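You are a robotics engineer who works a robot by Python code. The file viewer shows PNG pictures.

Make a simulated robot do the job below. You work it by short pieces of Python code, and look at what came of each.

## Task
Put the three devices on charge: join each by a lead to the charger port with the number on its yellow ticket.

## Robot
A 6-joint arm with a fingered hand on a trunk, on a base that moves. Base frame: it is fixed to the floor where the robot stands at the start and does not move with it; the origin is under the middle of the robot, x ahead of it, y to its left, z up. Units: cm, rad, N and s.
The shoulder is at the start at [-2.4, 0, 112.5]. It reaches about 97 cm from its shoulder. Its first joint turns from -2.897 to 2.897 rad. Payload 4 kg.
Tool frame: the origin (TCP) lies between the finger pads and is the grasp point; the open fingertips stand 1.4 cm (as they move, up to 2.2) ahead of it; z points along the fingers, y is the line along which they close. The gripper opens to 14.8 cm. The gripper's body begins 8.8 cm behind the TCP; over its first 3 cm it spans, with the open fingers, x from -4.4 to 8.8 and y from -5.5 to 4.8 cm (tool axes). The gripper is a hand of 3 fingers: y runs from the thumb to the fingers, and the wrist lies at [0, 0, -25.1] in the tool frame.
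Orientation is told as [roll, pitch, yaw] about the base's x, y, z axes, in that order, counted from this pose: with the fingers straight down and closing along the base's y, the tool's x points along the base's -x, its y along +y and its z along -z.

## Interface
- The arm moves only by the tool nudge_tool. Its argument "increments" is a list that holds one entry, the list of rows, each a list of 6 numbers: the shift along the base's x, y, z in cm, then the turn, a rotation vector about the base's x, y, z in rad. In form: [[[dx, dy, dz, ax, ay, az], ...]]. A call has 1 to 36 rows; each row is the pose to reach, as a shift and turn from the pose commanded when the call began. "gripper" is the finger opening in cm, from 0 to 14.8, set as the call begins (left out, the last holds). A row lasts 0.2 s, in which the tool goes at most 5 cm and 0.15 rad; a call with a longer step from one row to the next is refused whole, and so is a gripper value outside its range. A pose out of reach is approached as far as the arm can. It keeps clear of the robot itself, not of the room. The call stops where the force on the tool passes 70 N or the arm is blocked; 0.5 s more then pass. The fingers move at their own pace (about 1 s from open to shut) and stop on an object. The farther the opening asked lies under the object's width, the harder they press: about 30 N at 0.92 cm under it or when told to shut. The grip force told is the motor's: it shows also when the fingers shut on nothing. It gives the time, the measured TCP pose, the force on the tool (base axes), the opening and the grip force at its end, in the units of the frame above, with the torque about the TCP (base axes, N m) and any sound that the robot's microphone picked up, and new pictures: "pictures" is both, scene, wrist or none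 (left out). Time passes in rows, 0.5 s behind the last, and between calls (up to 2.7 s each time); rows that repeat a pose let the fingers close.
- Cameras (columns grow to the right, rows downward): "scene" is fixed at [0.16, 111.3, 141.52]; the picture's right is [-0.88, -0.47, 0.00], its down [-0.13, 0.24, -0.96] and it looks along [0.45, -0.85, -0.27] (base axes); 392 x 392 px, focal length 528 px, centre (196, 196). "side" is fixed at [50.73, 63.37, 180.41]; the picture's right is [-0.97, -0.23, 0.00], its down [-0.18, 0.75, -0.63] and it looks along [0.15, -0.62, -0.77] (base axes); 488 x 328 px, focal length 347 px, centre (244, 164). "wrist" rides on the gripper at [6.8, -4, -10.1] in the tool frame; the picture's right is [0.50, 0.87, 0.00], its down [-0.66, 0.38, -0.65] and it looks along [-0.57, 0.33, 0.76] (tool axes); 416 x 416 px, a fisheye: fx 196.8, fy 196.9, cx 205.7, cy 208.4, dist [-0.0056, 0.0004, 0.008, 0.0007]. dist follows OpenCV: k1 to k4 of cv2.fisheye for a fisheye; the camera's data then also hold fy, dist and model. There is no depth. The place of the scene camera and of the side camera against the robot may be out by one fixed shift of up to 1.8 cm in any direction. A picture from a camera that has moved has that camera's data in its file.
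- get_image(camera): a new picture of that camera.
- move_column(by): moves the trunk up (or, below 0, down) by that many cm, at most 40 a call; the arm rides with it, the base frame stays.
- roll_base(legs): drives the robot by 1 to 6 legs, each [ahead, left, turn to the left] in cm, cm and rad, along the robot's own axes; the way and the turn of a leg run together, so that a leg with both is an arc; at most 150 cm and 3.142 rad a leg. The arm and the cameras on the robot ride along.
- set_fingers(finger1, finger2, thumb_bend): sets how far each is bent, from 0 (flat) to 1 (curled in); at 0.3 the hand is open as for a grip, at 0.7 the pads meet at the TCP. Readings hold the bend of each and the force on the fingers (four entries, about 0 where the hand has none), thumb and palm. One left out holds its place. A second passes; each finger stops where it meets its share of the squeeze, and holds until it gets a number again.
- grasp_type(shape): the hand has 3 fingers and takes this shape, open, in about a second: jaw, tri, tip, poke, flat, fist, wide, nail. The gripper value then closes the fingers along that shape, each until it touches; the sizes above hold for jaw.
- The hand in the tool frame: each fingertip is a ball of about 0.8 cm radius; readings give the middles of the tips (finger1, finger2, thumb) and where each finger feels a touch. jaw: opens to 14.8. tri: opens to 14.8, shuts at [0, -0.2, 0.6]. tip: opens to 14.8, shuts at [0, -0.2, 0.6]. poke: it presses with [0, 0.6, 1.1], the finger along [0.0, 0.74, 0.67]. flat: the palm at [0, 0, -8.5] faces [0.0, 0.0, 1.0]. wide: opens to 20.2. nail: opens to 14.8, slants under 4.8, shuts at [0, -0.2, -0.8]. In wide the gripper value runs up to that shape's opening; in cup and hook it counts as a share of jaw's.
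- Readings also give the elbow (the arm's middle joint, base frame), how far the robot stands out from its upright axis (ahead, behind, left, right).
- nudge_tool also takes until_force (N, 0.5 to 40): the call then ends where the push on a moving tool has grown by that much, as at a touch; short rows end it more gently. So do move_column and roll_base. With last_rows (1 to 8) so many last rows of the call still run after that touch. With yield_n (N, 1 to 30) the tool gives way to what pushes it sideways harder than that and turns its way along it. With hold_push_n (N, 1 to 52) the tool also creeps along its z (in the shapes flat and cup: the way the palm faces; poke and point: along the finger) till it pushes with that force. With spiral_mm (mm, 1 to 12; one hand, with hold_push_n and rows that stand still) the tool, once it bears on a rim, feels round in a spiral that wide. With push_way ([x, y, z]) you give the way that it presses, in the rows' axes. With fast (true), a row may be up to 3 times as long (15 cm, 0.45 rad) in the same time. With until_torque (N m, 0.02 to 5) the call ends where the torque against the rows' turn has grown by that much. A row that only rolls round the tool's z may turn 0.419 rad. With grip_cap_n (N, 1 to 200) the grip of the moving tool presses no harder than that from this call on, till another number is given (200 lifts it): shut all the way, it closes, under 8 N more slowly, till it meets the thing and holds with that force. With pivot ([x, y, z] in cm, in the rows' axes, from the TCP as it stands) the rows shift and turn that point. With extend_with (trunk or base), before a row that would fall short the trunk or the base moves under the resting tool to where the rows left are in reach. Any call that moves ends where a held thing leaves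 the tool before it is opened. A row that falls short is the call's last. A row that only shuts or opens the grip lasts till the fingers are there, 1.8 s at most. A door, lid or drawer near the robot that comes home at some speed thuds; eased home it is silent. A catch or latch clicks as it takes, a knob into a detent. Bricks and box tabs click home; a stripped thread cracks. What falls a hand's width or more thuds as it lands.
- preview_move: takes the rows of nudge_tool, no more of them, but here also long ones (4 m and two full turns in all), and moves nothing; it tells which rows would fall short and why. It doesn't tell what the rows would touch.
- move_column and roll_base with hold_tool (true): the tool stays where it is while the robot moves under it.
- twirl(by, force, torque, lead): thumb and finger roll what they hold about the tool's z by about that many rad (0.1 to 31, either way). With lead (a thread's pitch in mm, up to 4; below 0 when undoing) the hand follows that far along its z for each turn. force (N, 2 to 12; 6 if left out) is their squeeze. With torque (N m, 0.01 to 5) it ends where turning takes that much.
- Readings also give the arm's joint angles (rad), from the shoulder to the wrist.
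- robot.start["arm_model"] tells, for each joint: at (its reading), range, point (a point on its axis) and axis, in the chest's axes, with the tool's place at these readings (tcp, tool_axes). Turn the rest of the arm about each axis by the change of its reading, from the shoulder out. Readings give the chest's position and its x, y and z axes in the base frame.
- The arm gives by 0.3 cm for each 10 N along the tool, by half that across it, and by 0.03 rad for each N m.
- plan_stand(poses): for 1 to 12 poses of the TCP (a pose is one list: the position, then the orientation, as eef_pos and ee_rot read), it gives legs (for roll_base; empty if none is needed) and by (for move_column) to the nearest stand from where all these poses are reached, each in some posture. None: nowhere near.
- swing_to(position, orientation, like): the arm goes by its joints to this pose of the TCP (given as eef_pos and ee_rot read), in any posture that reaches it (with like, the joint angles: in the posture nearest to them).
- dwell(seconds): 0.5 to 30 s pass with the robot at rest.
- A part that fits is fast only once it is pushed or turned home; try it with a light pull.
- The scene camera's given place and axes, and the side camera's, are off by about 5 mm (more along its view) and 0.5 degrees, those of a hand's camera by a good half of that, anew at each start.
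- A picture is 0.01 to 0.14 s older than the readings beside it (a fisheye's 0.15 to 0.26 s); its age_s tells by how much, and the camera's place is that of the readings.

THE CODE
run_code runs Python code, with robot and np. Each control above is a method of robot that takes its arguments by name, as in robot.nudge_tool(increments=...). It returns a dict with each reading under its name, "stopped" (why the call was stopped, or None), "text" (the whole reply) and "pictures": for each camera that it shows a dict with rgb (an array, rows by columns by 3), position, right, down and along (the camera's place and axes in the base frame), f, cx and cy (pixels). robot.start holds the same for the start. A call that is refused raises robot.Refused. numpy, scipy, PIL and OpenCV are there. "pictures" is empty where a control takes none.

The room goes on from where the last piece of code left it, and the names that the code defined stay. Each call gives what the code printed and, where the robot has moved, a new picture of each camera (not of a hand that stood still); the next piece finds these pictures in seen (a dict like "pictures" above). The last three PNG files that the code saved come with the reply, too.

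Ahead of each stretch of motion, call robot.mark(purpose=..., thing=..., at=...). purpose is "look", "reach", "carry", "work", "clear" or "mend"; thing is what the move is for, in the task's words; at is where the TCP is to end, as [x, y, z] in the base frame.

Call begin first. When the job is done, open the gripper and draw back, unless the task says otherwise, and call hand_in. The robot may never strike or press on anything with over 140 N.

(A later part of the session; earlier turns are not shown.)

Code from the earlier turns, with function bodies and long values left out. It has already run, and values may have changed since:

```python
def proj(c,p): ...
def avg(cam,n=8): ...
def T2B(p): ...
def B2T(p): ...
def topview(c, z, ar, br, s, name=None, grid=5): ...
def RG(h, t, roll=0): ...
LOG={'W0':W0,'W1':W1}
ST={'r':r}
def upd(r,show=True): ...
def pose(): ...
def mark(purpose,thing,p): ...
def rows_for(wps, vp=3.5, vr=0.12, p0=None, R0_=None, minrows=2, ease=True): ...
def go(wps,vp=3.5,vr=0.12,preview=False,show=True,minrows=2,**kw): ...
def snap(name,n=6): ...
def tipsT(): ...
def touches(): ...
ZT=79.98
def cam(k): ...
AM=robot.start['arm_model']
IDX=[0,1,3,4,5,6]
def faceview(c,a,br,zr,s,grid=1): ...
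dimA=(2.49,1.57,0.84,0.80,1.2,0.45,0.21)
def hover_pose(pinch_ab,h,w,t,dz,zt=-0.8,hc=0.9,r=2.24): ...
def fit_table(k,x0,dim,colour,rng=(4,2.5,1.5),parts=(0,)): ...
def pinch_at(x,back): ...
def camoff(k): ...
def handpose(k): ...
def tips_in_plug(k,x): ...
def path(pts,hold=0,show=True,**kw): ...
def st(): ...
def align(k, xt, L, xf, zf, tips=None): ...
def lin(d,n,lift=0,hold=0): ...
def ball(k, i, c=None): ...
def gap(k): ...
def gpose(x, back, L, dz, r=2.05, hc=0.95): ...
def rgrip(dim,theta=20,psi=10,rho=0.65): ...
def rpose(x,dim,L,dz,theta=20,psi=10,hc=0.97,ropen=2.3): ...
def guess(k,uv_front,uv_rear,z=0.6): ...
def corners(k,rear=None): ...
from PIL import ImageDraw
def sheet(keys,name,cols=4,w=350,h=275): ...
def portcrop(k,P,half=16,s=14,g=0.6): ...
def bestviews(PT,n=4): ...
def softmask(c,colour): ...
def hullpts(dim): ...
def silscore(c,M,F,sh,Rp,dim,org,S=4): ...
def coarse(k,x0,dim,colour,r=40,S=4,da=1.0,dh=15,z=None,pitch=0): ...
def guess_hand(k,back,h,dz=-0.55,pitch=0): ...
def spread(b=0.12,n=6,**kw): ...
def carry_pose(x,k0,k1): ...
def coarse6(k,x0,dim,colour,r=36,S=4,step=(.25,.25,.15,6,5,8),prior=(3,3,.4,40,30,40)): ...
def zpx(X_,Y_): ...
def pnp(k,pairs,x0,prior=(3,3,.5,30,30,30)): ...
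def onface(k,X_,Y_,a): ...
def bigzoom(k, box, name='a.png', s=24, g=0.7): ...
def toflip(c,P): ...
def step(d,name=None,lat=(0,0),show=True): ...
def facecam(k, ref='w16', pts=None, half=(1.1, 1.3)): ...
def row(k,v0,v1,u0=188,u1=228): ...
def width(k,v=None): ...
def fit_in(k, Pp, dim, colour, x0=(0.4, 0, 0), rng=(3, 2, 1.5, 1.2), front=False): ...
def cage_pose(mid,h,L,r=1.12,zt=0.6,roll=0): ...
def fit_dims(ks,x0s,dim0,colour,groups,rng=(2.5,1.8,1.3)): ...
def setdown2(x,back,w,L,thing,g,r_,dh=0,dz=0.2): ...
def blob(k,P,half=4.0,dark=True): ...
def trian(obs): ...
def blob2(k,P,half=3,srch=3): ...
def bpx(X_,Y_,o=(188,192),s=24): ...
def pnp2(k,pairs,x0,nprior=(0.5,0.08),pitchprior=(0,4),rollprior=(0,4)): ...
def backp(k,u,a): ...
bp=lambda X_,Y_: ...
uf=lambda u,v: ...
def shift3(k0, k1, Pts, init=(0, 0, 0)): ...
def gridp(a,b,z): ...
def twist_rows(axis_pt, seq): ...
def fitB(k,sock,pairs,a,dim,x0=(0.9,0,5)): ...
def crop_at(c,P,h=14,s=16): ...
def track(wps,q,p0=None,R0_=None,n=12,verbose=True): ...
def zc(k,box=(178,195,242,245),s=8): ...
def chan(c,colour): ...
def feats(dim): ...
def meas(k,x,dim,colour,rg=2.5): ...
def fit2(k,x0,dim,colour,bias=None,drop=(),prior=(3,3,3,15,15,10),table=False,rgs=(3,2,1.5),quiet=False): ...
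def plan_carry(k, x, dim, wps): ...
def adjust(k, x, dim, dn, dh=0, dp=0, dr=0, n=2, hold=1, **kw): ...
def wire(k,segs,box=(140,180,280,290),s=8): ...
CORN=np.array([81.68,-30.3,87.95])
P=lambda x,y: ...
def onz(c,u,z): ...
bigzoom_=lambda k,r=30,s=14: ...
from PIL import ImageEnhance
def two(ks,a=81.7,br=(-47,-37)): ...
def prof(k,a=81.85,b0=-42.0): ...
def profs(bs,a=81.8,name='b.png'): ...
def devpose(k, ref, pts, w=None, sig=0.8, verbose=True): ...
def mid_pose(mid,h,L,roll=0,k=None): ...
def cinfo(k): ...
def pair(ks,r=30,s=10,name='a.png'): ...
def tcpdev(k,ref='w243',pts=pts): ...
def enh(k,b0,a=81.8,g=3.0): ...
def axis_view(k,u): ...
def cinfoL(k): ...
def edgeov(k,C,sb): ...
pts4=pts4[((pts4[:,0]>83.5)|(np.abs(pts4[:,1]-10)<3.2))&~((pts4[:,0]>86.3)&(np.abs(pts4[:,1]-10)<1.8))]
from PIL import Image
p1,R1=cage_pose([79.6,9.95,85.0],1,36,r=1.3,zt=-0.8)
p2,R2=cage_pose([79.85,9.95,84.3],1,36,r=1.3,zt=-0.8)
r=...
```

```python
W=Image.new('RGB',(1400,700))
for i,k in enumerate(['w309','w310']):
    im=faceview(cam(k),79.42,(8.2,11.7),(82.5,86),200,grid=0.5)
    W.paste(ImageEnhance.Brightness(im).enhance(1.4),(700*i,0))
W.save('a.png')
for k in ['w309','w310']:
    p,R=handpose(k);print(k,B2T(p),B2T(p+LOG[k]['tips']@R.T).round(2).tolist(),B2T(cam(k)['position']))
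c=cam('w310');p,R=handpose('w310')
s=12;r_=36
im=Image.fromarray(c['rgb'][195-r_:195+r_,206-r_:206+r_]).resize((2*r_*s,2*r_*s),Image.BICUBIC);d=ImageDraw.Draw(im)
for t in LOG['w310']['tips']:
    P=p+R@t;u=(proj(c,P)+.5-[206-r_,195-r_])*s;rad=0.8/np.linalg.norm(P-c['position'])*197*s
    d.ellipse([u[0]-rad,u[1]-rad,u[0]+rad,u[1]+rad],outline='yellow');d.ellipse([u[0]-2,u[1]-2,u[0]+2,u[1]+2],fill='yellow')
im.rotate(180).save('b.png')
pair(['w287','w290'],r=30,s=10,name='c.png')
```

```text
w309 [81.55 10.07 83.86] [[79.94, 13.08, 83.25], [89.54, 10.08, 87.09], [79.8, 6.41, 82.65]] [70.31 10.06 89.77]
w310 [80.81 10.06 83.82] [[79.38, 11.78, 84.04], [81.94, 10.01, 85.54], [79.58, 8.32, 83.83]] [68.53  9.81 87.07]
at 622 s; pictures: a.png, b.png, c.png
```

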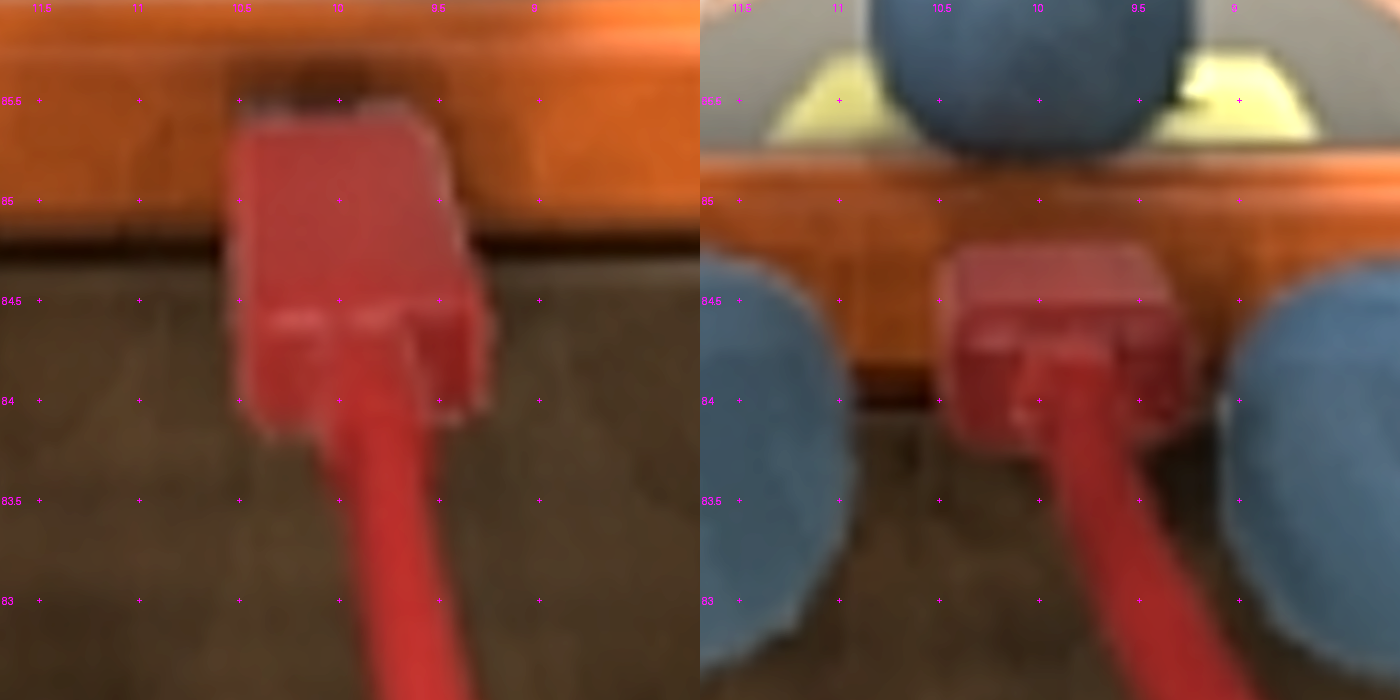

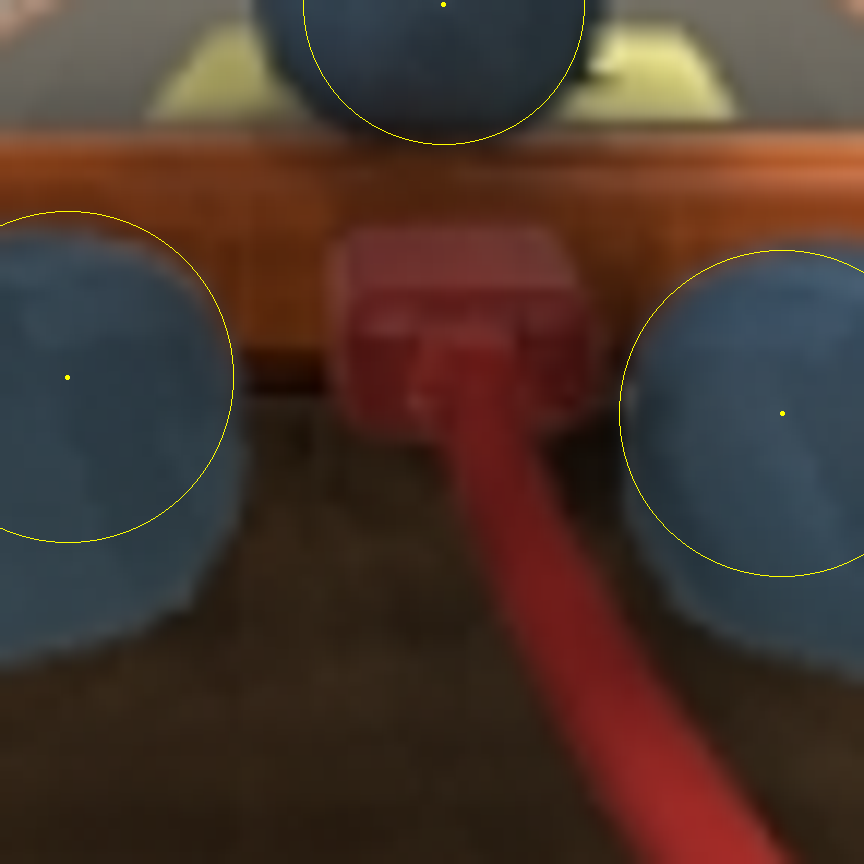

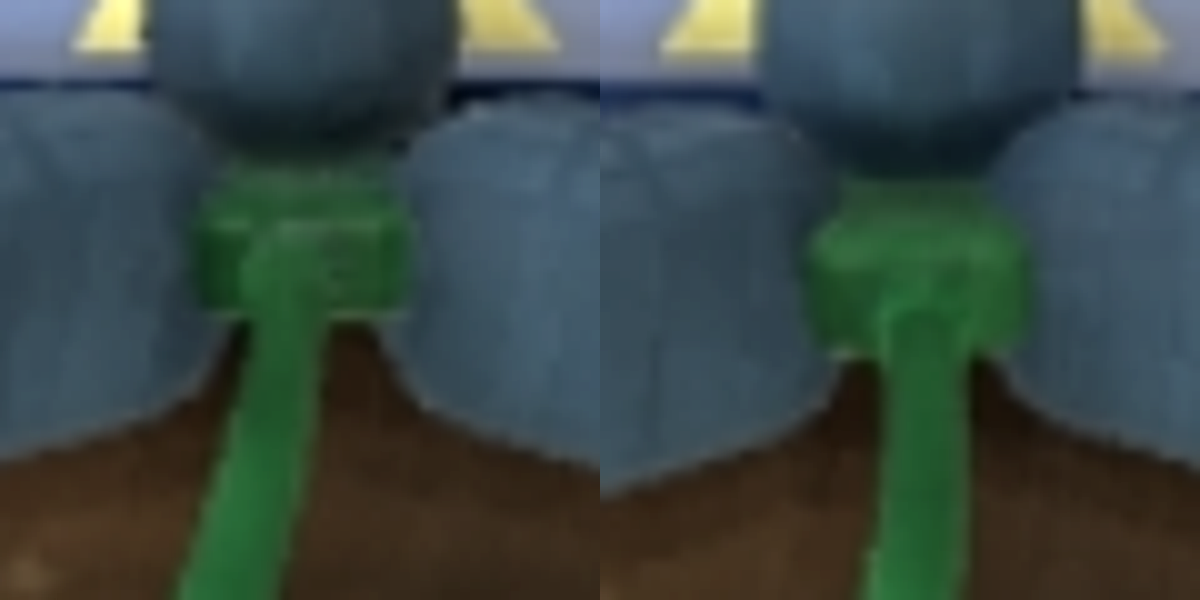

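```python
r=path([[0.15,-0.1,0.15]],hold=6,gripper=0.7,grip_cap_n=6)
print(tipsT(),touches())
snap('w311')
pair(['w310','w311','w287'],r=30,s=8,name='a.png')
```

```text
t 623.4 stop None TCP_T [81.07  9.96 84.03] rot [0.351, -0.532, -0.272] F_T [-0.86 -0.34  0.  ] tq [-0.01, -0.02, 0.04]
   bend [0.72, 0.74, 0.6] ff [3.6, 0.1, 0.0, 0.0, 3.6, 0.0] tips [[1.17, 0.82, -0.88], [-0.99, 0.62, -1.11], [-0.01, -1.3, -0.94]] gf 5.0 q [-0.599, 0.728, 0.0, 1.066, -0.677, 0.71, -0.093]
    {'mean force': [-0.49, -0.09, 0.44], 'touch': [[0.85, 0.33, -0.9], None, [0.34, -0.79, -0.87]], "joints allow a turn about the tool's z of": [2.967, -2.793]}
[[80.05 11.24 84.39]
 [81.36 10.01 85.61]
 [80.02  8.81 84.41]] [[80.07, 10.66, 84.42], None, [80.01, 9.43, 84.33]]
at 623 s; pictures: scene, wrist, side, a.png
```

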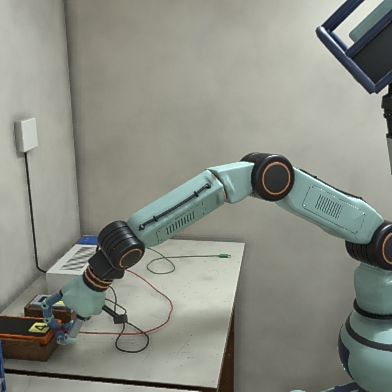

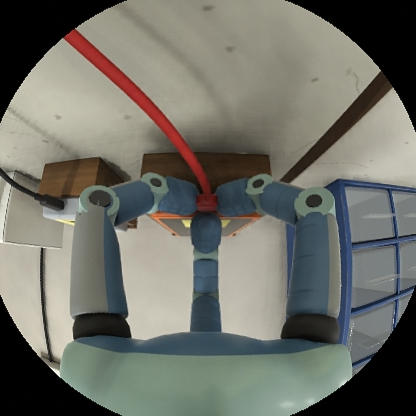

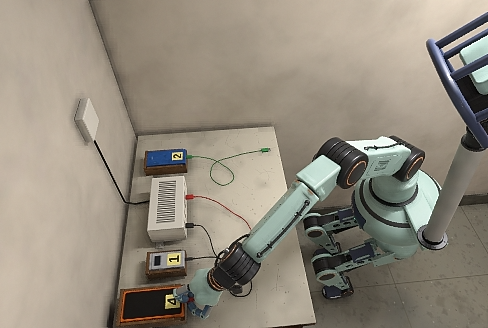

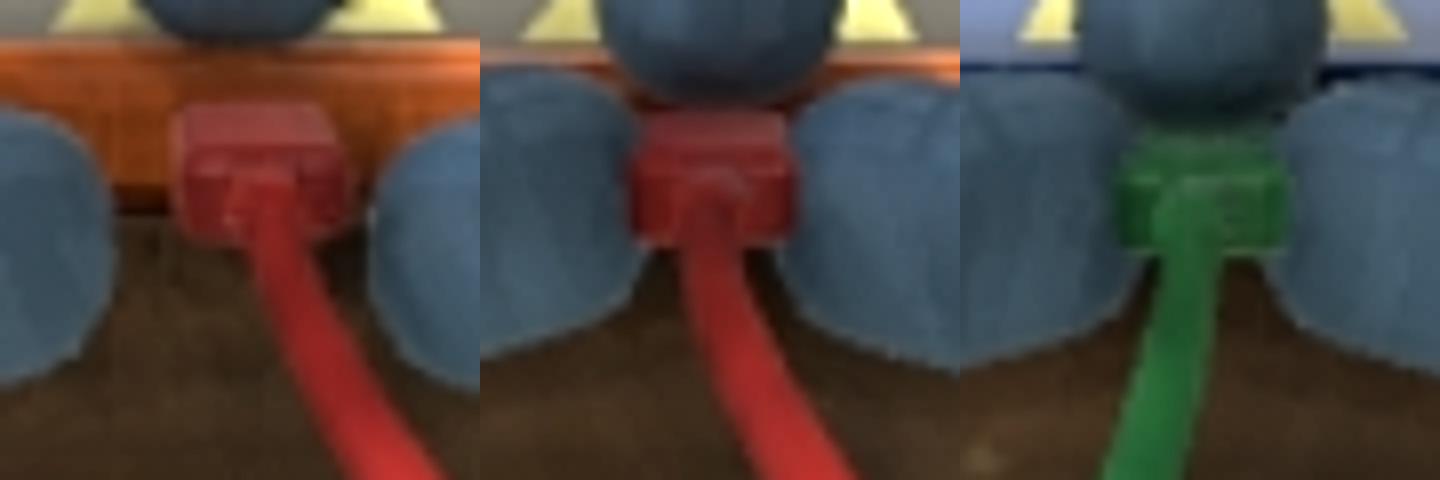

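```python
mark('work','red lead, small plug into device 4',T2B([81.9,10.0,84.0]))
r=path([[0.0,0,0],[0.1,0,0],[0.3,0,0],[0.55,0,0]],hold=1,gripper=0.7,grip_cap_n=16)
print([l for l in r['text'].split('\n') if 'hear' in l or 'sound' in l])
print(tipsT(),touches())
snap('w312')
pair(['w311','w312','w290'],r=30,s=8,name='a.png')
```

```text
t 624.9 stop None TCP_T [81.22 10.04 84.14] rot [0.351, -0.532, -0.272] F_T [-10.41  -0.74   0.9 ] tq [-0.03, -0.01, -0.02]
   bend [0.72, 0.78, 0.61] ff [13.1, 3.5, 0.0, 0.1, 13.2, 0.0] tips [[1.24, 0.72, -0.92], [-0.48, 0.15, -1.56], [0.02, -1.3, -0.87]] gf 12.0 q [-0.595, 0.738, 0.0, 1.045, -0.667, 0.717, -0.108]
    {'touch': [[0.9, 0.19, -0.8], [0.1, -0.31, -0.81], [0.22, -0.82, -0.85]], "joints allow a turn about the tool's z of": [3.142, -2.793]}
[]
[[80.08 11.27 84.47]
 [80.7   9.92 85.69]
 [80.18  8.91 84.45]] [[80.18, 10.64, 84.39], [80.55, 9.81, 84.65], [80.24, 9.42, 84.47]]
at 625 s; pictures: scene, wrist, side, a.png
```

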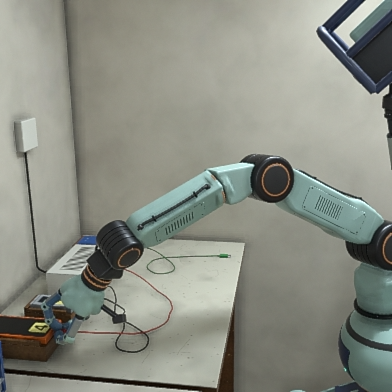

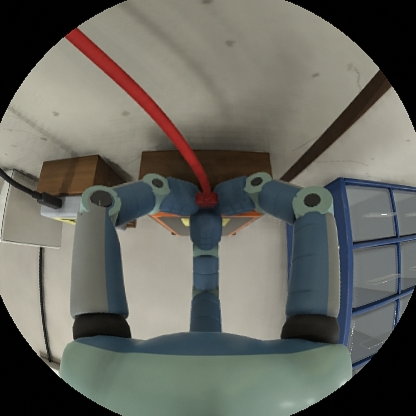

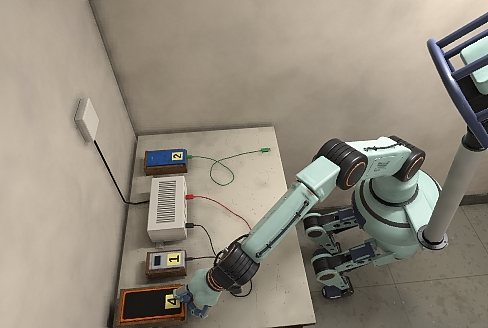

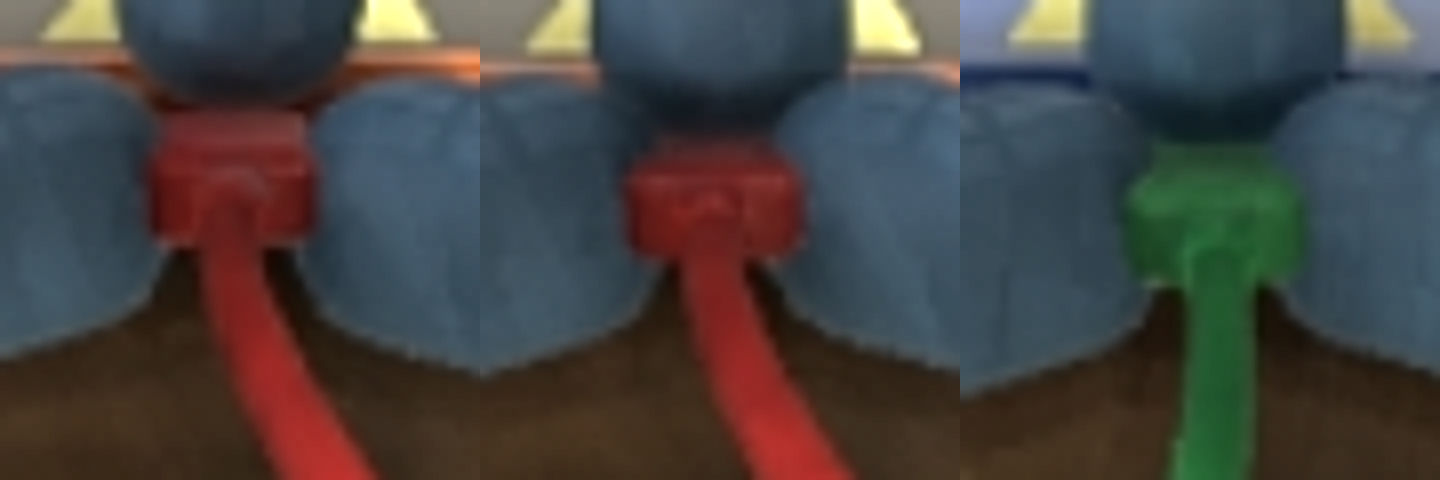

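```python
r=step(0.4,'w313',lat=(-0.03,-0.03))
print(r['text'][:1500])
print(tipsT(),touches())
pair(['w312','w313','w290'],r=30,s=8,name='a.png')
```

```text
t 625.7 None TCP [81.75  9.92 84.16] F [-11.91   0.73   1.4 ] mean [-11.91   0.73   1.4 ] ff [13.6, 3.8, 0.1, 0.0, 12.4, 0.0] [1.25, 0.61, -0.88] [0.02, -1.3, -0.87] ['heard: snap']
t: 625.7
eef_pos: [74.04, 36.06, 84.16]
ee_rot: [0.348, -0.529, -0.273]
contact_force: [-11.5, -3.2, 1.4]
wrist_torque: [0.01, -0.03, -0.03]
gripper_width: 1.09
gripper_force: 13.2
shape: nail
bend: [0.72, 0.77, 0.61]
finger forces: [13.6, 3.8, 0.1, 0.0, 12.4, 0.0]
fingertips: [[1.25, 0.61, -0.88], [-0.5, 0.29, -1.39], [0.02, -1.3, -0.87]]
touch: [[0.98, 0.22, -0.82], [-0.13, -0.31, -0.67], [0.4, -0.78, -0.86]]
joint angles: [-0.592, 0.75, 0.0, 1.021, -0.654, 0.724, -0.124]
elbow: [40.75, 3.91, 113.85]
joints allow a turn about the tool's z of: [3.142, -2.793]
trunk travel left (down, up): [-9.7, 22.0]
robot x, y, heading: [22.07, -19.04, 0.328]
stands out: [70.3, 31.8, 41.7, 26.0]
chest position: [15.99, -21.07, 95.32]
chest axes: [[0.9246, 0.3137, -0.2159], [-0.3213, 0.947, 0.0], [0.2044, 0.0694, 0.9764]]
heard: snap
[[80.59 11.06 84.42]
 [81.41  9.91 85.63]
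 [80.72  8.79 84.47]] [[80.67, 10.58, 84.4], [81.33, 9.58, 84.68], [80.66, 9.43, 84.43]]
at 626 s; pictures: scene, wrist, side, a.png
```

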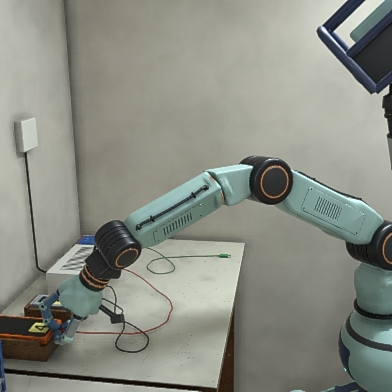

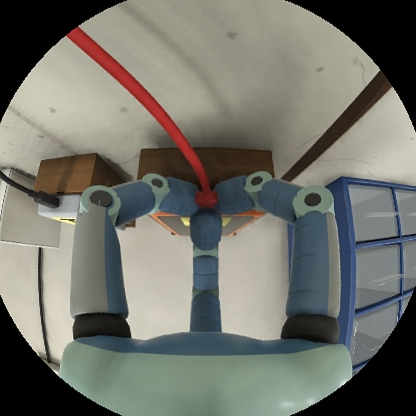

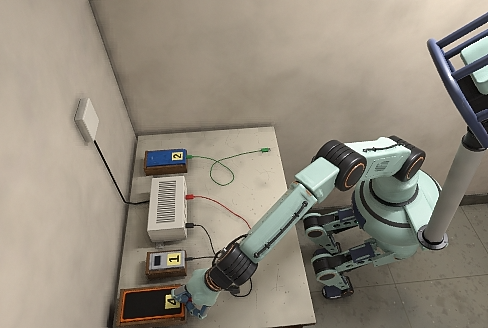

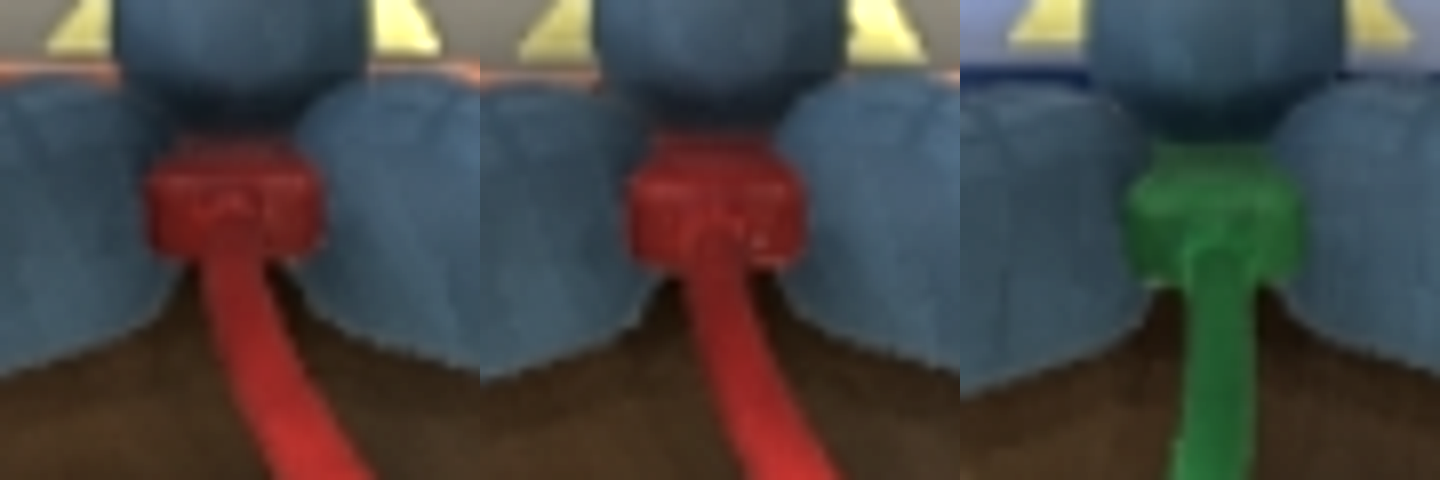

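```python
r=step(-0.68,'w314')
print(tipsT(),touches())
pair(['w313','w314'],r=30,s=8,name='a.png')
```

```text
t 626.8 None TCP [81.44  9.73 84.04] F [0.7  0.18 0.6 ] mean [0.7  0.18 0.6 ] ff [11.5, 3.2, 0.1, 0.0, 11.4, 0.0] [1.16, 0.69, -0.82] [0.06, -1.35, -0.89] []
[[80.4  10.89 84.32]
 [81.26  9.8  85.52]
 [80.34  8.58 84.33]] [[80.45, 10.34, 84.31], [81.14, 9.83, 84.62], [80.48, 9.24, 84.27]]
at 627 s; pictures: scene, wrist, side, a.png
```

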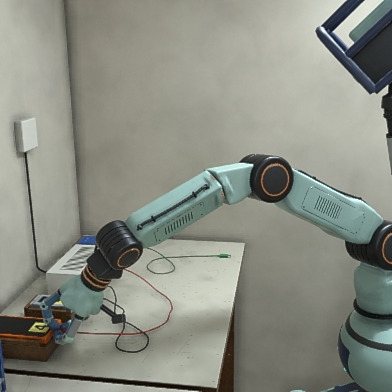

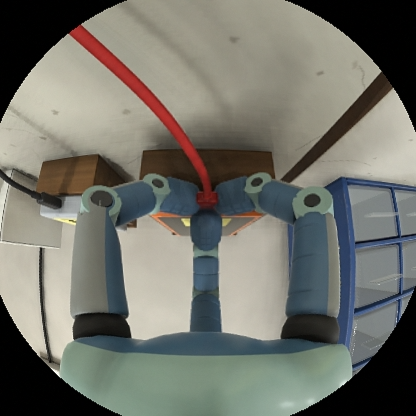

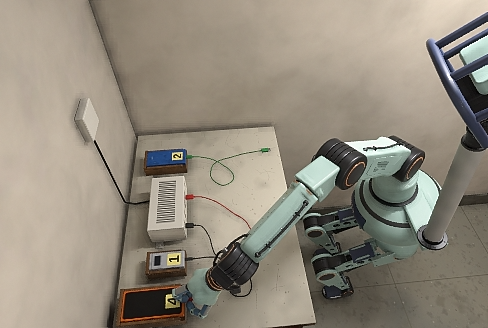

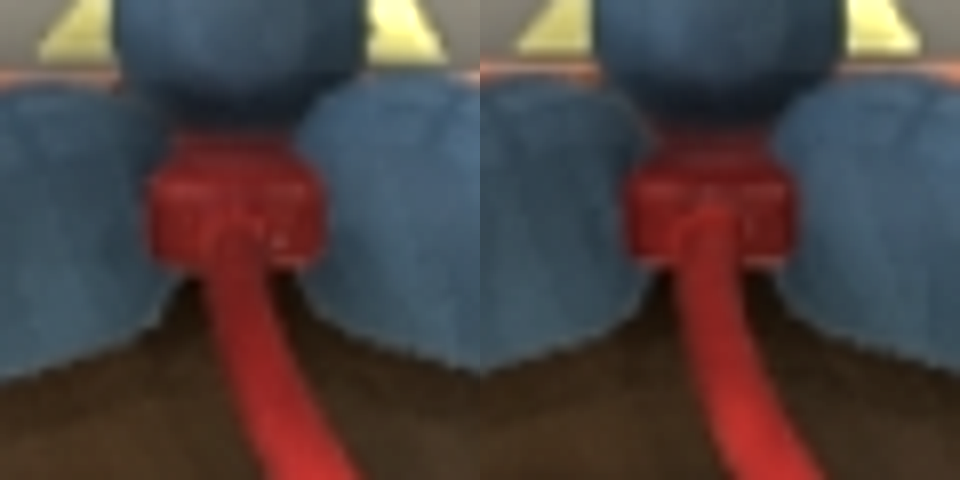

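```python
print(IDX)
cs=avg('side',6);cc=avg('scene',6)
A=topview(cs,80.4,(42,90),(-62,-8),16,grid=5);B=topview(cc,80.4,(42,90),(-62,-8),16,grid=5)
W=Image.new('RGB',(A.width*2,A.height));W.paste(A,(0,0));W.paste(B,(A.width,0));W.save('a.png')
```

```text
[0, 1, 3, 4, 5, 6]
at 627 s; pictures: a.png
```

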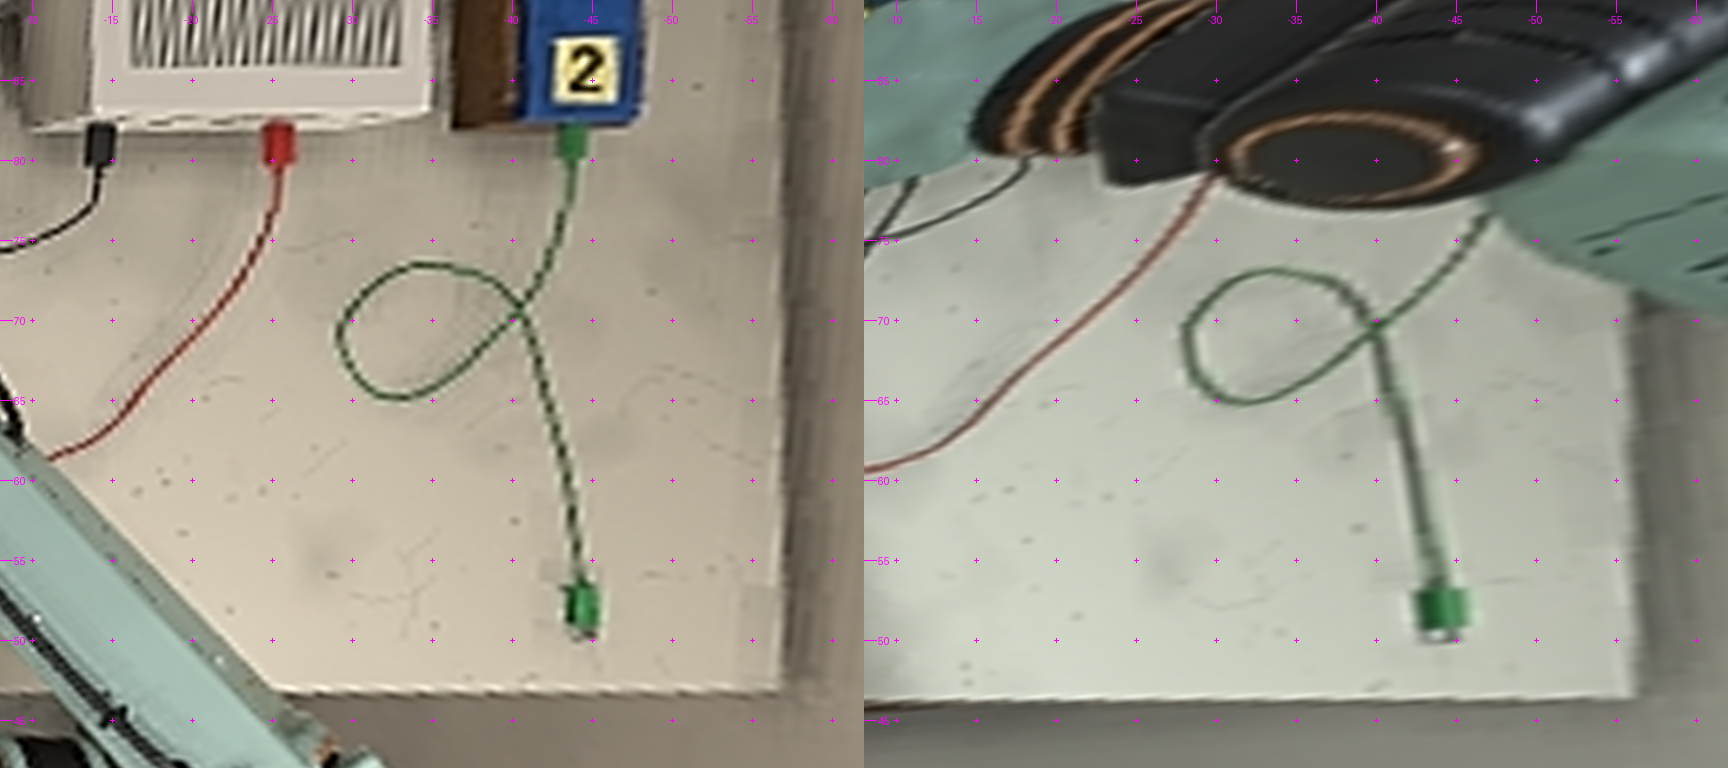

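```python
q=np.array(ST['r']['joint angles'])
xg=[50.85,-45.8,-174]
ph,Rh=hover_pose(pinch_at(xg,1.6),-174,dimA[1],27,2.5,r=2.28)
wA=[(T2B([77.5,9.6,87.5]),RG(0,33)),(T2B([70,0,95]),RG(-30,27)),(T2B([58,-25,94]),RG(-105,27))]
wB=[(T2B([53,-42,88]),RG(-160,27)),(ph,Rh)]
out=track(wA+wB,q)
print('carry')
wC=[(T2B([53,-45,86]),RG(-172,27)),(T2B([58,-42,93]),RG(-110,27)),(T2B([68,-36,94]),RG(-20,27)),mid_pose(CORN+[0,0,1.5],45,27)]
out2=track(wC,out[-1],ph,Rh)
print(AM['range'])
```

```text
[77.5  9.6 87.5] [-0.63  0.62  1.15 -0.63  0.79 -0.1 ] err 0.00 min|q5| 0.72 max step 0.01
[70.  0. 95.] [-0.63  0.4   1.29 -0.62  1.13  0.3 ] err 0.00 min|q5| 0.81 max step 0.04
[ 58. -25.  94.] [-0.26  0.19  1.61 -0.47  1.4   1.18] err 0.00 min|q5| 1.16 max step 0.09
[ 53. -42.  88.] [ 0.26  0.32  1.57 -0.21  1.43  1.55] err 0.00 min|q5| 1.40 max step 0.04
[ 51.3 -45.8  83.2] [ 0.38  0.41  1.59 -0.14  1.36  1.65] err 0.00 min|q5| 1.36 max step 0.01
carry
[ 53. -45.  86.] [ 0.35  0.4   1.51 -0.15  1.44  1.64] err 0.00 min|q5| 1.36 max step 0.01
[ 58. -42.  93.] [ 0.13  0.19  1.63 -0.46  1.25  0.92] err 0.00 min|q5| 1.25 max step 0.07
[ 68. -36.  94.] [ 0.16  0.07  1.77 -0.09  0.62 -0.8 ] err 0.00 min|q5| 0.62 max step 0.23
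[ 82.4 -29.6  89. ] [ 0.21  0.61  1.03  0.5   1.07 -2.23] err 0.00 min|q5| 0.61 max step 0.16
[[-2.86234, 2.86234], [-1.46608, 2.05949], [0.0, 0.0], [0.03491, 2.56563], [-2.86234, 2.86234], [-2.00713, 2.00713], [-3.00197, 3.00197]]
at 627 s; pictures: none, as the robot has not moved
```

```python
mark('clear','red lead, small plug in device 4',T2B([79.4,9.7,87.2]))
r=path([[0,0,0],[0,0,0.05],[-0.1,0,0.4],[-0.5,0,1.3,0,0.02,0],[-1.2,0,2.4,0,0.05,0],[-2.0,-0.1,3.2,0,0.08,0]],gripper=3.0,grip_cap_n=30)
print(tipsT(),touches(),[l for l in r['text'].split('\n') if 'hear' in l])
snap('w315')
topview(cam('w315'),84.42,(76.5,84),(6.5,13.5),120,'a.png',grid=1)
```

```text
t 629.3 stop None TCP_T [79.37  9.8  87.07] rot [0.298, -0.468, -0.247] F_T [ 1.2  -0.52  0.2 ] tq [0.0, -0.02, -0.05]
   bend [0.67, 0.67, 0.55] ff [0.0, 0.0, 0.0, 0.0, 0.0, 0.1] tips [[2.02, 1.17, -0.83], [-1.98, 1.2, -0.77], [0.0, -2.28, -0.8]] gf 0.0 q [-0.606, 0.688, 0.0, 1.021, -0.546, 0.833, -0.218]
    {"joints allow a turn about the tool's z of": [3.142, -2.793]}
[[77.91 11.8  87.17]
 [80.94  9.87 88.93]
 [78.01  7.81 87.16]] [] []
at 629 s; pictures: scene, wrist, side, a.png
```

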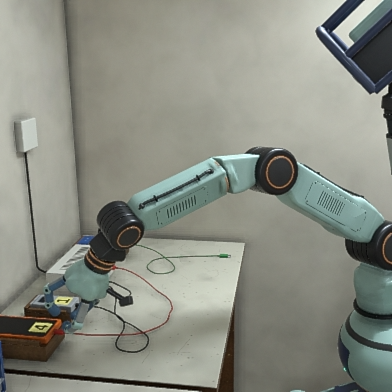

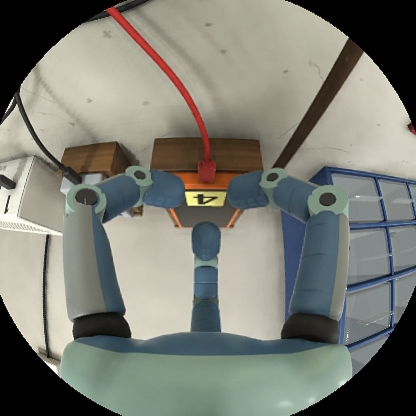

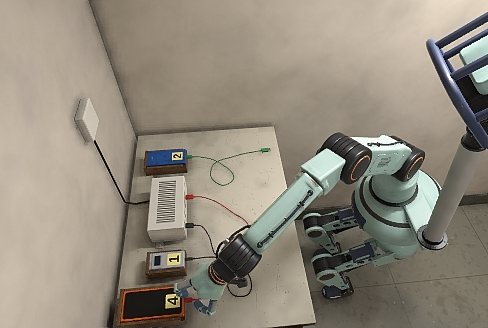

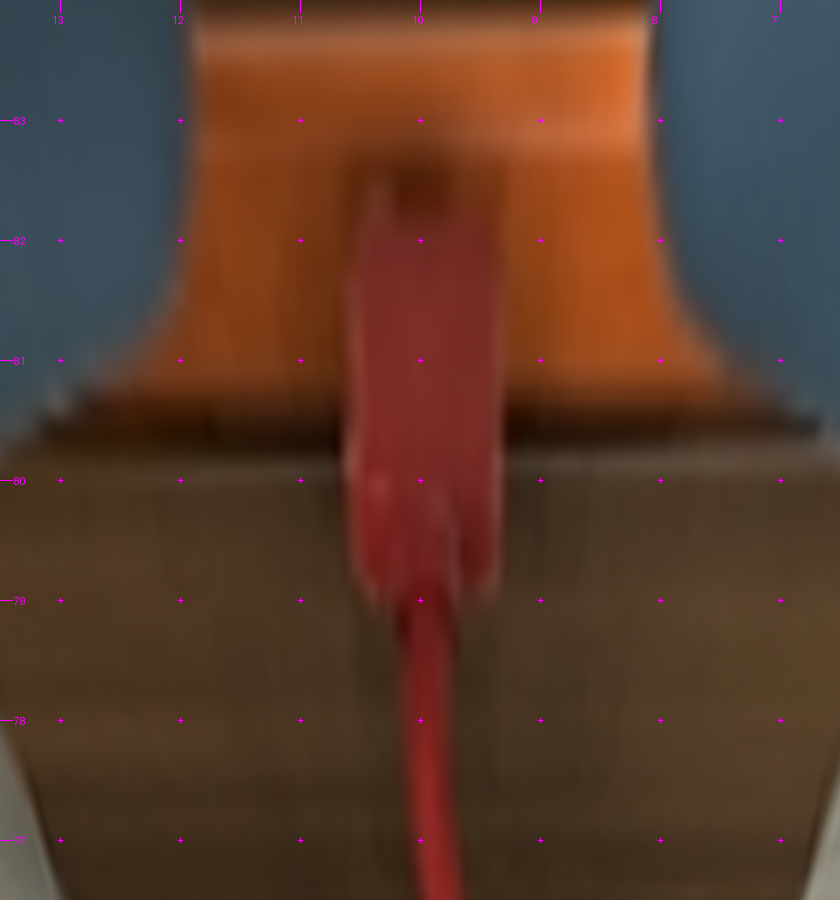

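```python
ph,Rh=hover_pose(pinch_at(xg,1.6),-173,dimA[1],27,2.4,r=2.28)
w=[(T2B([73,3,94]),RG(-25,27)),(T2B([60,-23,94]),RG(-102,27)),(T2B([52.5,-42.5,87.5]),RG(-161,27)),(ph,Rh)]
rows=rows_for(w,3.5,0.125)
a=np.array(rows);print(len(rows),np.linalg.norm(a[:,3:],axis=1).round(2))
print(robot.preview_move(increments=[rows])['text'])
mark('reach','green lead, big plug',ph)
r=upd(robot.nudge_tool(increments=[rows]))
snap('w316')
topview(cam('w316'),80.6,(47,58),(-51,-41),70,'a.png',grid=1)
```

```text
27 [0.04 0.12 0.24 0.37 0.49 0.61 0.73 0.85 0.97 1.09 1.21 1.33 1.46 1.58 1.7  1.82 1.94 2.06 2.18 2.31 2.43 2.55 2.67 2.79 2.91 3.   3.04]
every row is in reach
fingertips at the last pose, as now bent (base frame): [[65.5, -27.8, 83.4], [61.9, -27.4, 84.9], [63.8, -24.2, 83.4]]
t 635.0 stop None TCP_T [ 51.39 -45.89  82.96] rot [0.249, -0.403, 3.019] F_T [0.8  0.47 0.2 ] tq [0.02, -0.01, 0.0]
   bend [0.67, 0.67, 0.55] ff [0.1, 0.0, 0.0, 0.1, 0.0, 0.0] tips [[2.02, 1.17, -0.83], [-1.98, 1.2, -0.77], [0.0, -2.28, -0.8]] gf 0.2 q [0.379, 0.412, 0.0, 1.592, -0.147, 1.349, 1.646]
    {"joints allow a turn about the tool's z of": [1.222, -4.538]}
at 635 s; pictures: scene, wrist, side, a.png
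```

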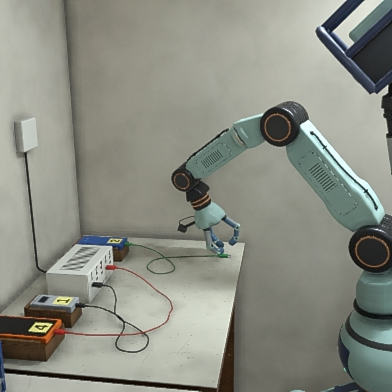

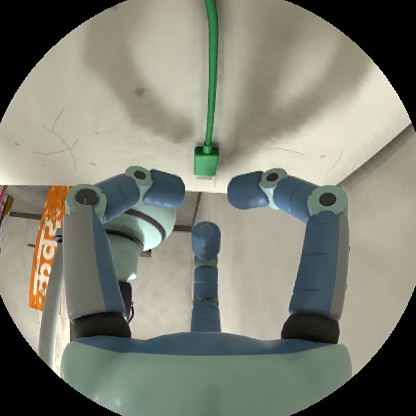

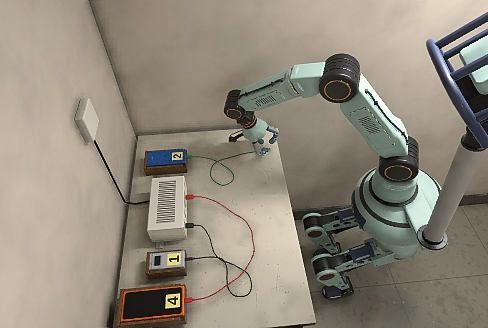

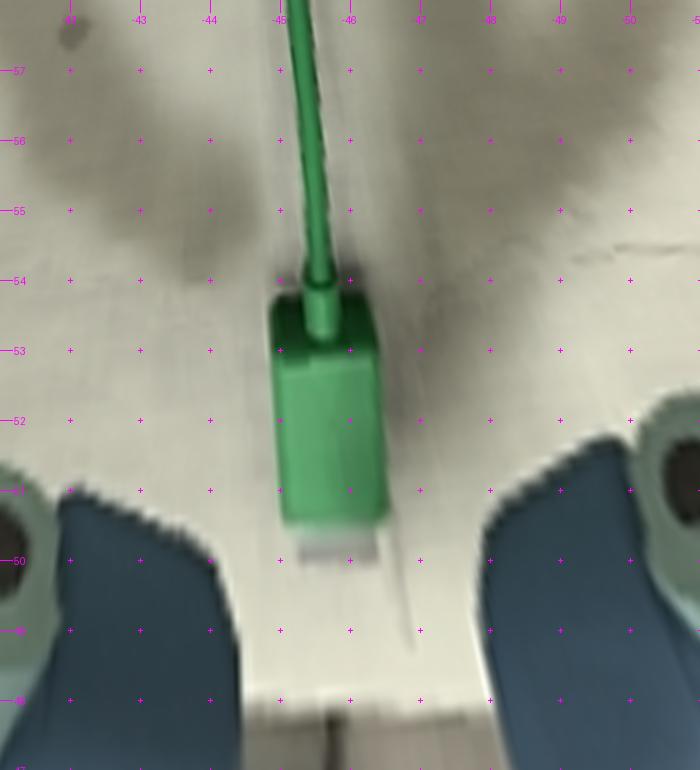

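```python
x=coarse('w316',[50.8,-45.8,-176],dimA,'green',da=0.5,dh=6)
xg,im=fit_table('w316',x,dimA,'green')
im.save('a.png')
xg6=[xg[0],xg[1],ZT+dimA[2]/2,xg[2],0,0]
print(tips_in_plug('w316',xg6), B2T(handpose('w316')[0]))
ks=[k for k in LOG if k.startswith('w') and k[1:].isdigit() and 190<=int(k[1:])<=242]
for k in ks:
    c=LOG[k]
    print(k,B2T(c['tcp']).round(2),c['tips'].tolist(), B2T(c['tcp']+c['tips']@c['R'].T).round(2).tolist())
```

```text
, -22.69, 84.76], [89.27, -24.7, 89.23], [79.57, -25.49, 84.78]]
w195 [ 80.8  -24.22  84.52] [[1.61, 0.55, -0.82], [-8.44, 4.93, -0.3], [0.03, -1.58, -0.91]] [[79.47, -22.91, 84.82], [89.33, -24.8, 89.27], [79.61, -25.56, 84.86]]
w196 [ 80.67 -24.12  84.39] [[1.48, 0.65, -0.84], [-8.44, 4.93, -0.3], [0.03, -1.58, -0.91]] [[79.48, -22.81, 84.77], [89.17, -24.66, 89.2], [79.49, -25.47, 84.72]]
w197 [ 80.55 -24.2   84.35] [[1.48, 0.65, -0.84], [-8.44, 4.93, -0.3], [0.03, -1.58, -0.91]] [[79.36, -22.88, 84.74], [89.06, -24.75, 89.14], [79.37, -25.54, 84.68]]
w198 [ 82.7  -29.07  89.49] [[1.48, 0.65, -0.84], [-8.44, 4.93, -0.3], [0.03, -1.58, -0.91]] [[80.92, -28.96, 89.88], [89.2, -23.57, 94.3], [82.78, -30.87, 89.82]]
w199 [ 82.99 -29.3   88.44] [[1.4, 0.92, -0.95], [-8.44, 4.93, -0.3], [0.02, -1.52, -0.98]] [[81.19, -28.97, 89.04], [89.49, -23.8, 93.24], [83.04, -31.06, 88.85]]
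w200 [ 83.02 -29.28  88.4 ] [[1.43, 0.87, -0.86], [-8.9, 5.13, -0.61], [0.02, -1.52, -0.98]] [[81.23, -28.96, 88.88], [89.78, -23.63, 93.71], [83.07, -31.04, 88.82]]
w201 [ 83.01 -29.41  88.16] [[1.21, 1.09, -0.9], [-8.9, 5.13, -0.61], [0.02, -1.4, -1.16]] [[81.35, -28.88, 88.82], [89.73, -23.75, 93.5], [82.98, -31.13, 88.77]]
w202 [ 82.9  -29.51  87.62] [[0.99, 1.18, -1.29], [-8.9, 5.13, -0.61], [-0.01, -1.58, -1.08]] [[81.31, -29.0, 88.74], [89.67, -23.87, 92.93], [82.96, -31.36, 88.12]]
w203 [ 82.66 -29.45  87.61] [[0.9, 1.15, -1.31], [-8.9, 5.13, -0.61], [-0.01, -1.58, -1.08]] [[81.15, -28.96, 88.76], [89.42, -23.8, 92.93], [82.72, -31.3, 88.11]]
w204 [ 82.34 -29.12  88.74] [[1.62, 1.03, -0.71], [-8.9, 5.13, -0.61], [0.04, -1.37, -1.1]] [[80.39, -28.63, 89.07], [89.11, -23.49, 94.07], [82.3, -30.79, 89.29]]
w205 [ 72.28 -23.67  80.96] [[1.56, 0.98, -0.61], [-8.9, 5.13, -0.61], [0.01, -1.37, -0.95]] [[70.4, -23.24, 81.13], [78.66, -17.36, 86.01], [72.37, -25.24, 81.51]]
w206 [ 72.22 -23.66  81.01] [[1.24, 0.68, -0.88], [-1.41, 0.78, -0.94], [-0.03, -3.03, -0.46]] [[70.63, -23.53, 81.47], [72.97, -22.93, 82.56], [72.98, -26.62, 80.81]]
w207 [ 72.66 -23.84  81.34] [[1.91, 1.11, -0.92], [-1.9, 1.09, -0.74], [-0.04, -2.35, -0.79]] [[70.32, -23.46, 81.68], [73.83, -22.68, 82.96], [73.13, -26.27, 81.56]]
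w208 [ 73.61 -22.6   81.18] [[1.95, 1.19, -0.76], [-1.9, 1.09, -0.74], [-0.04, -2.35, -0.79]] [[71.24, -22.23, 81.36], [74.71, -21.41, 82.83], [74.21, -25.0, 81.37]]
w209 [ 73.6  -22.9   80.59] [[1.36, 0.94, -0.79], [-0.92, 0.67, -1.17], [-0.03, -1.66, -0.86]] [[71.83, -22.62, 80.98], [73.83, -22.45, 82.14], [73.93, -24.69, 81.0]]
w210 [ 73.64 -22.92  81.61] [[1.39, 0.91, -0.83], [-1.05, 0.6, -1.03], [0.06, -1.69, -0.85]] [[71.84, -22.7, 82.01], [74.06, -22.47, 83.07], [73.91, -24.76, 81.97]]
w211 [ 82.61 -29.19  88.99] [[1.39, 0.91, -0.83], [-1.05, 0.6, -1.03], [0.06, -1.69, -0.85]] [[80.82, -28.88, 89.38], [83.04, -28.76, 90.46], [82.78, -31.04, 89.34]]
w212 [ 82.49 -29.52  88.24] [[1.28, 0.79, -0.89], [-1.05, 0.6, -1.03], [0.05, -1.65, -0.93]] [[80.82, -29.33, 88.7], [82.92, -29.09, 89.71], [82.64, -31.36, 88.67]]
w213 [ 82.43 -29.47  89.04] [[1.32, 0.8, -0.77], [-0.95, 0.63, -0.97], [0.05, -1.65, -0.93]] [[80.75, -29.23, 89.38], [82.77, -29.01, 90.42], [82.57, -31.31, 89.47]]
w214 [ 82.43 -29.47  89.03] [[1.06, 0.92, -0.9], [-8.54, 4.92, -0.28], [0.04, -1.44, -0.87]] [[80.91, -29.11, 89.62], [88.51, -23.34, 93.79], [82.54, -31.09, 89.46]]
w215 [ 82.43 -29.47  89.03] [[1.06, 0.92, -0.9], [-9.48, 5.52, -1.18], [0.04, -1.44, -0.87]] [[80.91, -29.11, 89.62], [88.88, -22.89, 95.1], [82.54, -31.09, 89.46]]
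w216 [ 79.67 -23.91  83.87] [[1.06, 0.92, -0.9], [-9.48, 5.52, -1.18], [0.04, -1.44, -0.87]] [[78.78, -22.63, 84.45], [89.2, -22.82, 89.32], [78.73, -25.2, 84.42]]
w217 [ 80.5  -24.04  83.61] [[1.13, 0.78, -0.88], [-9.48, 5.52, -1.18], [0.04, -1.44, -0.87]] [[79.5, -22.86, 84.12], [90.02, -22.92, 89.07], [79.57, -25.33, 84.16]]
w218 [ 80.75 -24.21  83.76] [[1.32, 0.86, -0.9], [-9.48, 5.52, -1.18], [-0.01, -1.59, -0.93]] [[79.62, -22.88, 84.24], [90.29, -23.09, 89.2], [79.78, -25.66, 84.36]]
w219 [ 81.01 -24.25  83.77] [[1.43, 0.75, -0.86], [-9.48, 5.52, -1.18], [-0.01, -1.59, -0.93]] [[79.77, -22.97, 84.15], [90.56, -23.15, 89.19], [80.04, -25.69, 84.38]]
w220 [ 81.01 -24.25  83.77] [[1.43, 0.75, -0.86], [-9.48, 5.52, -1.18], [-0.01, -1.59, -0.93]] [[79.77, -22.97, 84.15], [90.56, -23.15, 89.19], [80.04, -25.69, 84.38]]
w221 [ 81.27 -24.06  83.88] [[1.27, 0.53, -0.91], [-9.48, 5.52, -1.18], [0.0, -1.53, -0.87]] [[80.13, -22.99, 84.4], [90.96, -23.8, 89.14], [80.26, -25.41, 84.4]]
w222 [ 81.65 -24.07  83.83] [[3.13, 1.85, -0.25], [-9.48, 5.52, -1.18], [-0.03, -4.73, 0.53]] [[79.84, -20.94, 83.36], [91.32, -23.82, 89.13], [79.77, -28.22, 82.46]]
w223 [ 77.23 -24.2   84.95] [[1.42, 0.83, 0.77], [-9.75, 5.59, -1.41], [0.06, -1.21, 0.61]] [[76.87, -22.77, 83.89], [86.52, -24.22, 91.43], [76.93, -25.22, 84.1]]
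w224 [ 78.34 -24.34  84.85] [[1.05, 0.58, 0.59], [-9.75, 5.59, -1.41], [0.06, -1.21, 0.61]] [[78.07, -23.32, 84.04], [87.63, -24.36, 91.33], [78.05, -25.36, 84.0]]
w225 [ 78.64 -24.34  85.01] [[0.82, 0.88, 0.65], [-9.75, 5.59, -1.41], [-0.03, -1.29, 0.63]] [[78.7, -23.17, 84.31], [87.96, -24.34, 91.45], [78.39, -25.47, 84.16]]
w226 [ 78.1  -23.99  84.98] [[0.53, 0.37, 0.41], [-9.75, 5.59, -1.41], [0.05, -0.64, 0.46]] [[78.04, -23.41, 84.49], [87.39, -24.01, 91.45], [77.99, -24.52, 84.4]]
w227 [ 78.5  -24.21  84.78] [[0.54, 0.55, 0.45], [-9.75, 5.59, -1.41], [0.03, -0.43, 0.28]] [[78.53, -23.46, 84.29], [87.81, -24.23, 91.23], [78.41, -24.56, 84.42]]
w228 [ 78.82 -24.17  84.66] [[2.26, 1.41, 0.55], [-9.75, 5.59, -1.41], [-0.02, -2.61, 0.63]] [[77.96, -21.82, 83.59], [88.1, -24.18, 91.15], [77.98, -26.44, 83.5]]
w229 [ 80.47 -24.05  85.16] [[2.3, 1.29, 0.68], [-9.75, 5.59, -1.41], [-0.02, -2.61, 0.63]] [[79.61, -21.78, 83.93], [89.75, -24.16, 91.65], [79.61, -26.31, 84.0]]
w230 [ 80.2  -24.12  85.09] [[1.45, 0.87, 0.74], [-9.75, 5.59, -1.41], [0.01, -1.38, 0.65]] [[79.83, -22.63, 84.06], [89.48, -24.22, 91.58], [79.88, -25.3, 84.19]]
w231 [ 80.2  -24.19  85.22] [[1.4, 1.03, 0.7], [-9.75, 5.59, -1.41], [0.01, -1.25, 0.64]] [[79.92, -22.6, 84.28], [89.45, -24.3, 91.75], [79.93, -25.27, 84.36]]
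w232 [ 80.26 -24.25  85.32] [[2.38, 1.44, 0.57], [-9.75, 5.59, -1.41], [-0.08, -3.3, 0.58]] [[79.35, -21.81, 84.2], [89.54, -24.36, 91.81], [79.11, -27.14, 84.06]]
w233 [ 53.92 -32.51  82.97] [[1.74, 0.99, -0.79], [-1.75, 0.99, -0.81], [-0.04, -2.11, -0.78]] [[55.15, -34.26, 83.21], [52.51, -32.47, 84.61], [55.22, -30.69, 83.19]]
w234 [ 53.68 -32.8   80.99] [[1.74, 0.99, -0.79], [-1.75, 0.99, -0.81], [-0.04, -2.11, -0.78]] [[54.93, -34.52, 81.23], [52.25, -32.78, 82.62], [54.94, -30.95, 81.23]]
w235 [ 53.61 -33.05  80.8 ] [[1.74, 0.99, -0.79], [-1.75, 0.99, -0.81], [-0.04, -2.11, -0.78]] [[54.87, -34.77, 81.04], [52.18, -33.04, 82.43], [54.87, -31.2, 81.04]]
w236 [ 53.66 -32.94  80.46] [[1.22, 0.92, -0.9], [-0.81, 0.55, -1.16], [-0.02, -1.36, -0.9]] [[54.6, -34.34, 80.99], [53.31, -33.01, 81.94], [54.65, -31.75, 80.97]]
w237 [ 53.76 -32.95  82.69] [[1.16, 0.83, -0.93], [-0.81, 0.55, -1.16], [-0.03, -1.52, -0.8]] [[54.71, -34.25, 83.25], [53.41, -33.03, 84.17], [54.77, -31.62, 83.08]]
w238 [ 53.68 -33.03  82.94] [[1.25, 0.91, -0.71], [-0.6, 0.46, -1.3], [-0.03, -1.52, -0.8]] [[54.56, -34.44, 83.29], [53.6, -33.13, 84.44], [54.69, -31.7, 83.33]]
w239 [ 53.68 -33.03  82.94] [[1.25, 0.91, -0.71], [-1.56, 1.03, -0.54], [-0.03, -1.52, -0.8]] [[54.56, -34.44, 83.29], [52.26, -33.15, 84.26], [54.69, -31.7, 83.33]]
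w240 [ 76.72 -41.98  84.85] [[1.25, 0.91, -0.71], [-1.8, 1.14, -0.41], [-0.05, -1.36, -0.83]] [[75.9, -40.54, 85.24], [78.41, -42.02, 86.2], [75.71, -43.15, 85.24]]
w241 [ 76.73 -41.99  84.81] [[1.43, 0.75, -0.65], [-6.94, 3.98, 0.34], [-0.06, -1.36, -0.8]] [[75.73, -40.58, 85.04], [83.98, -42.48, 88.17], [75.74, -43.17, 85.19]]
w242 [ 79.91 -42.19  84.62] [[1.43, 0.75, -0.65], [-7.07, 4.04, 0.28], [0.03, -1.24, -0.93]] [[78.92, -40.83, 85.08], [87.69, -42.67, 86.99], [78.96, -43.28, 85.19]]
at 635 s; pictures: a.png
```

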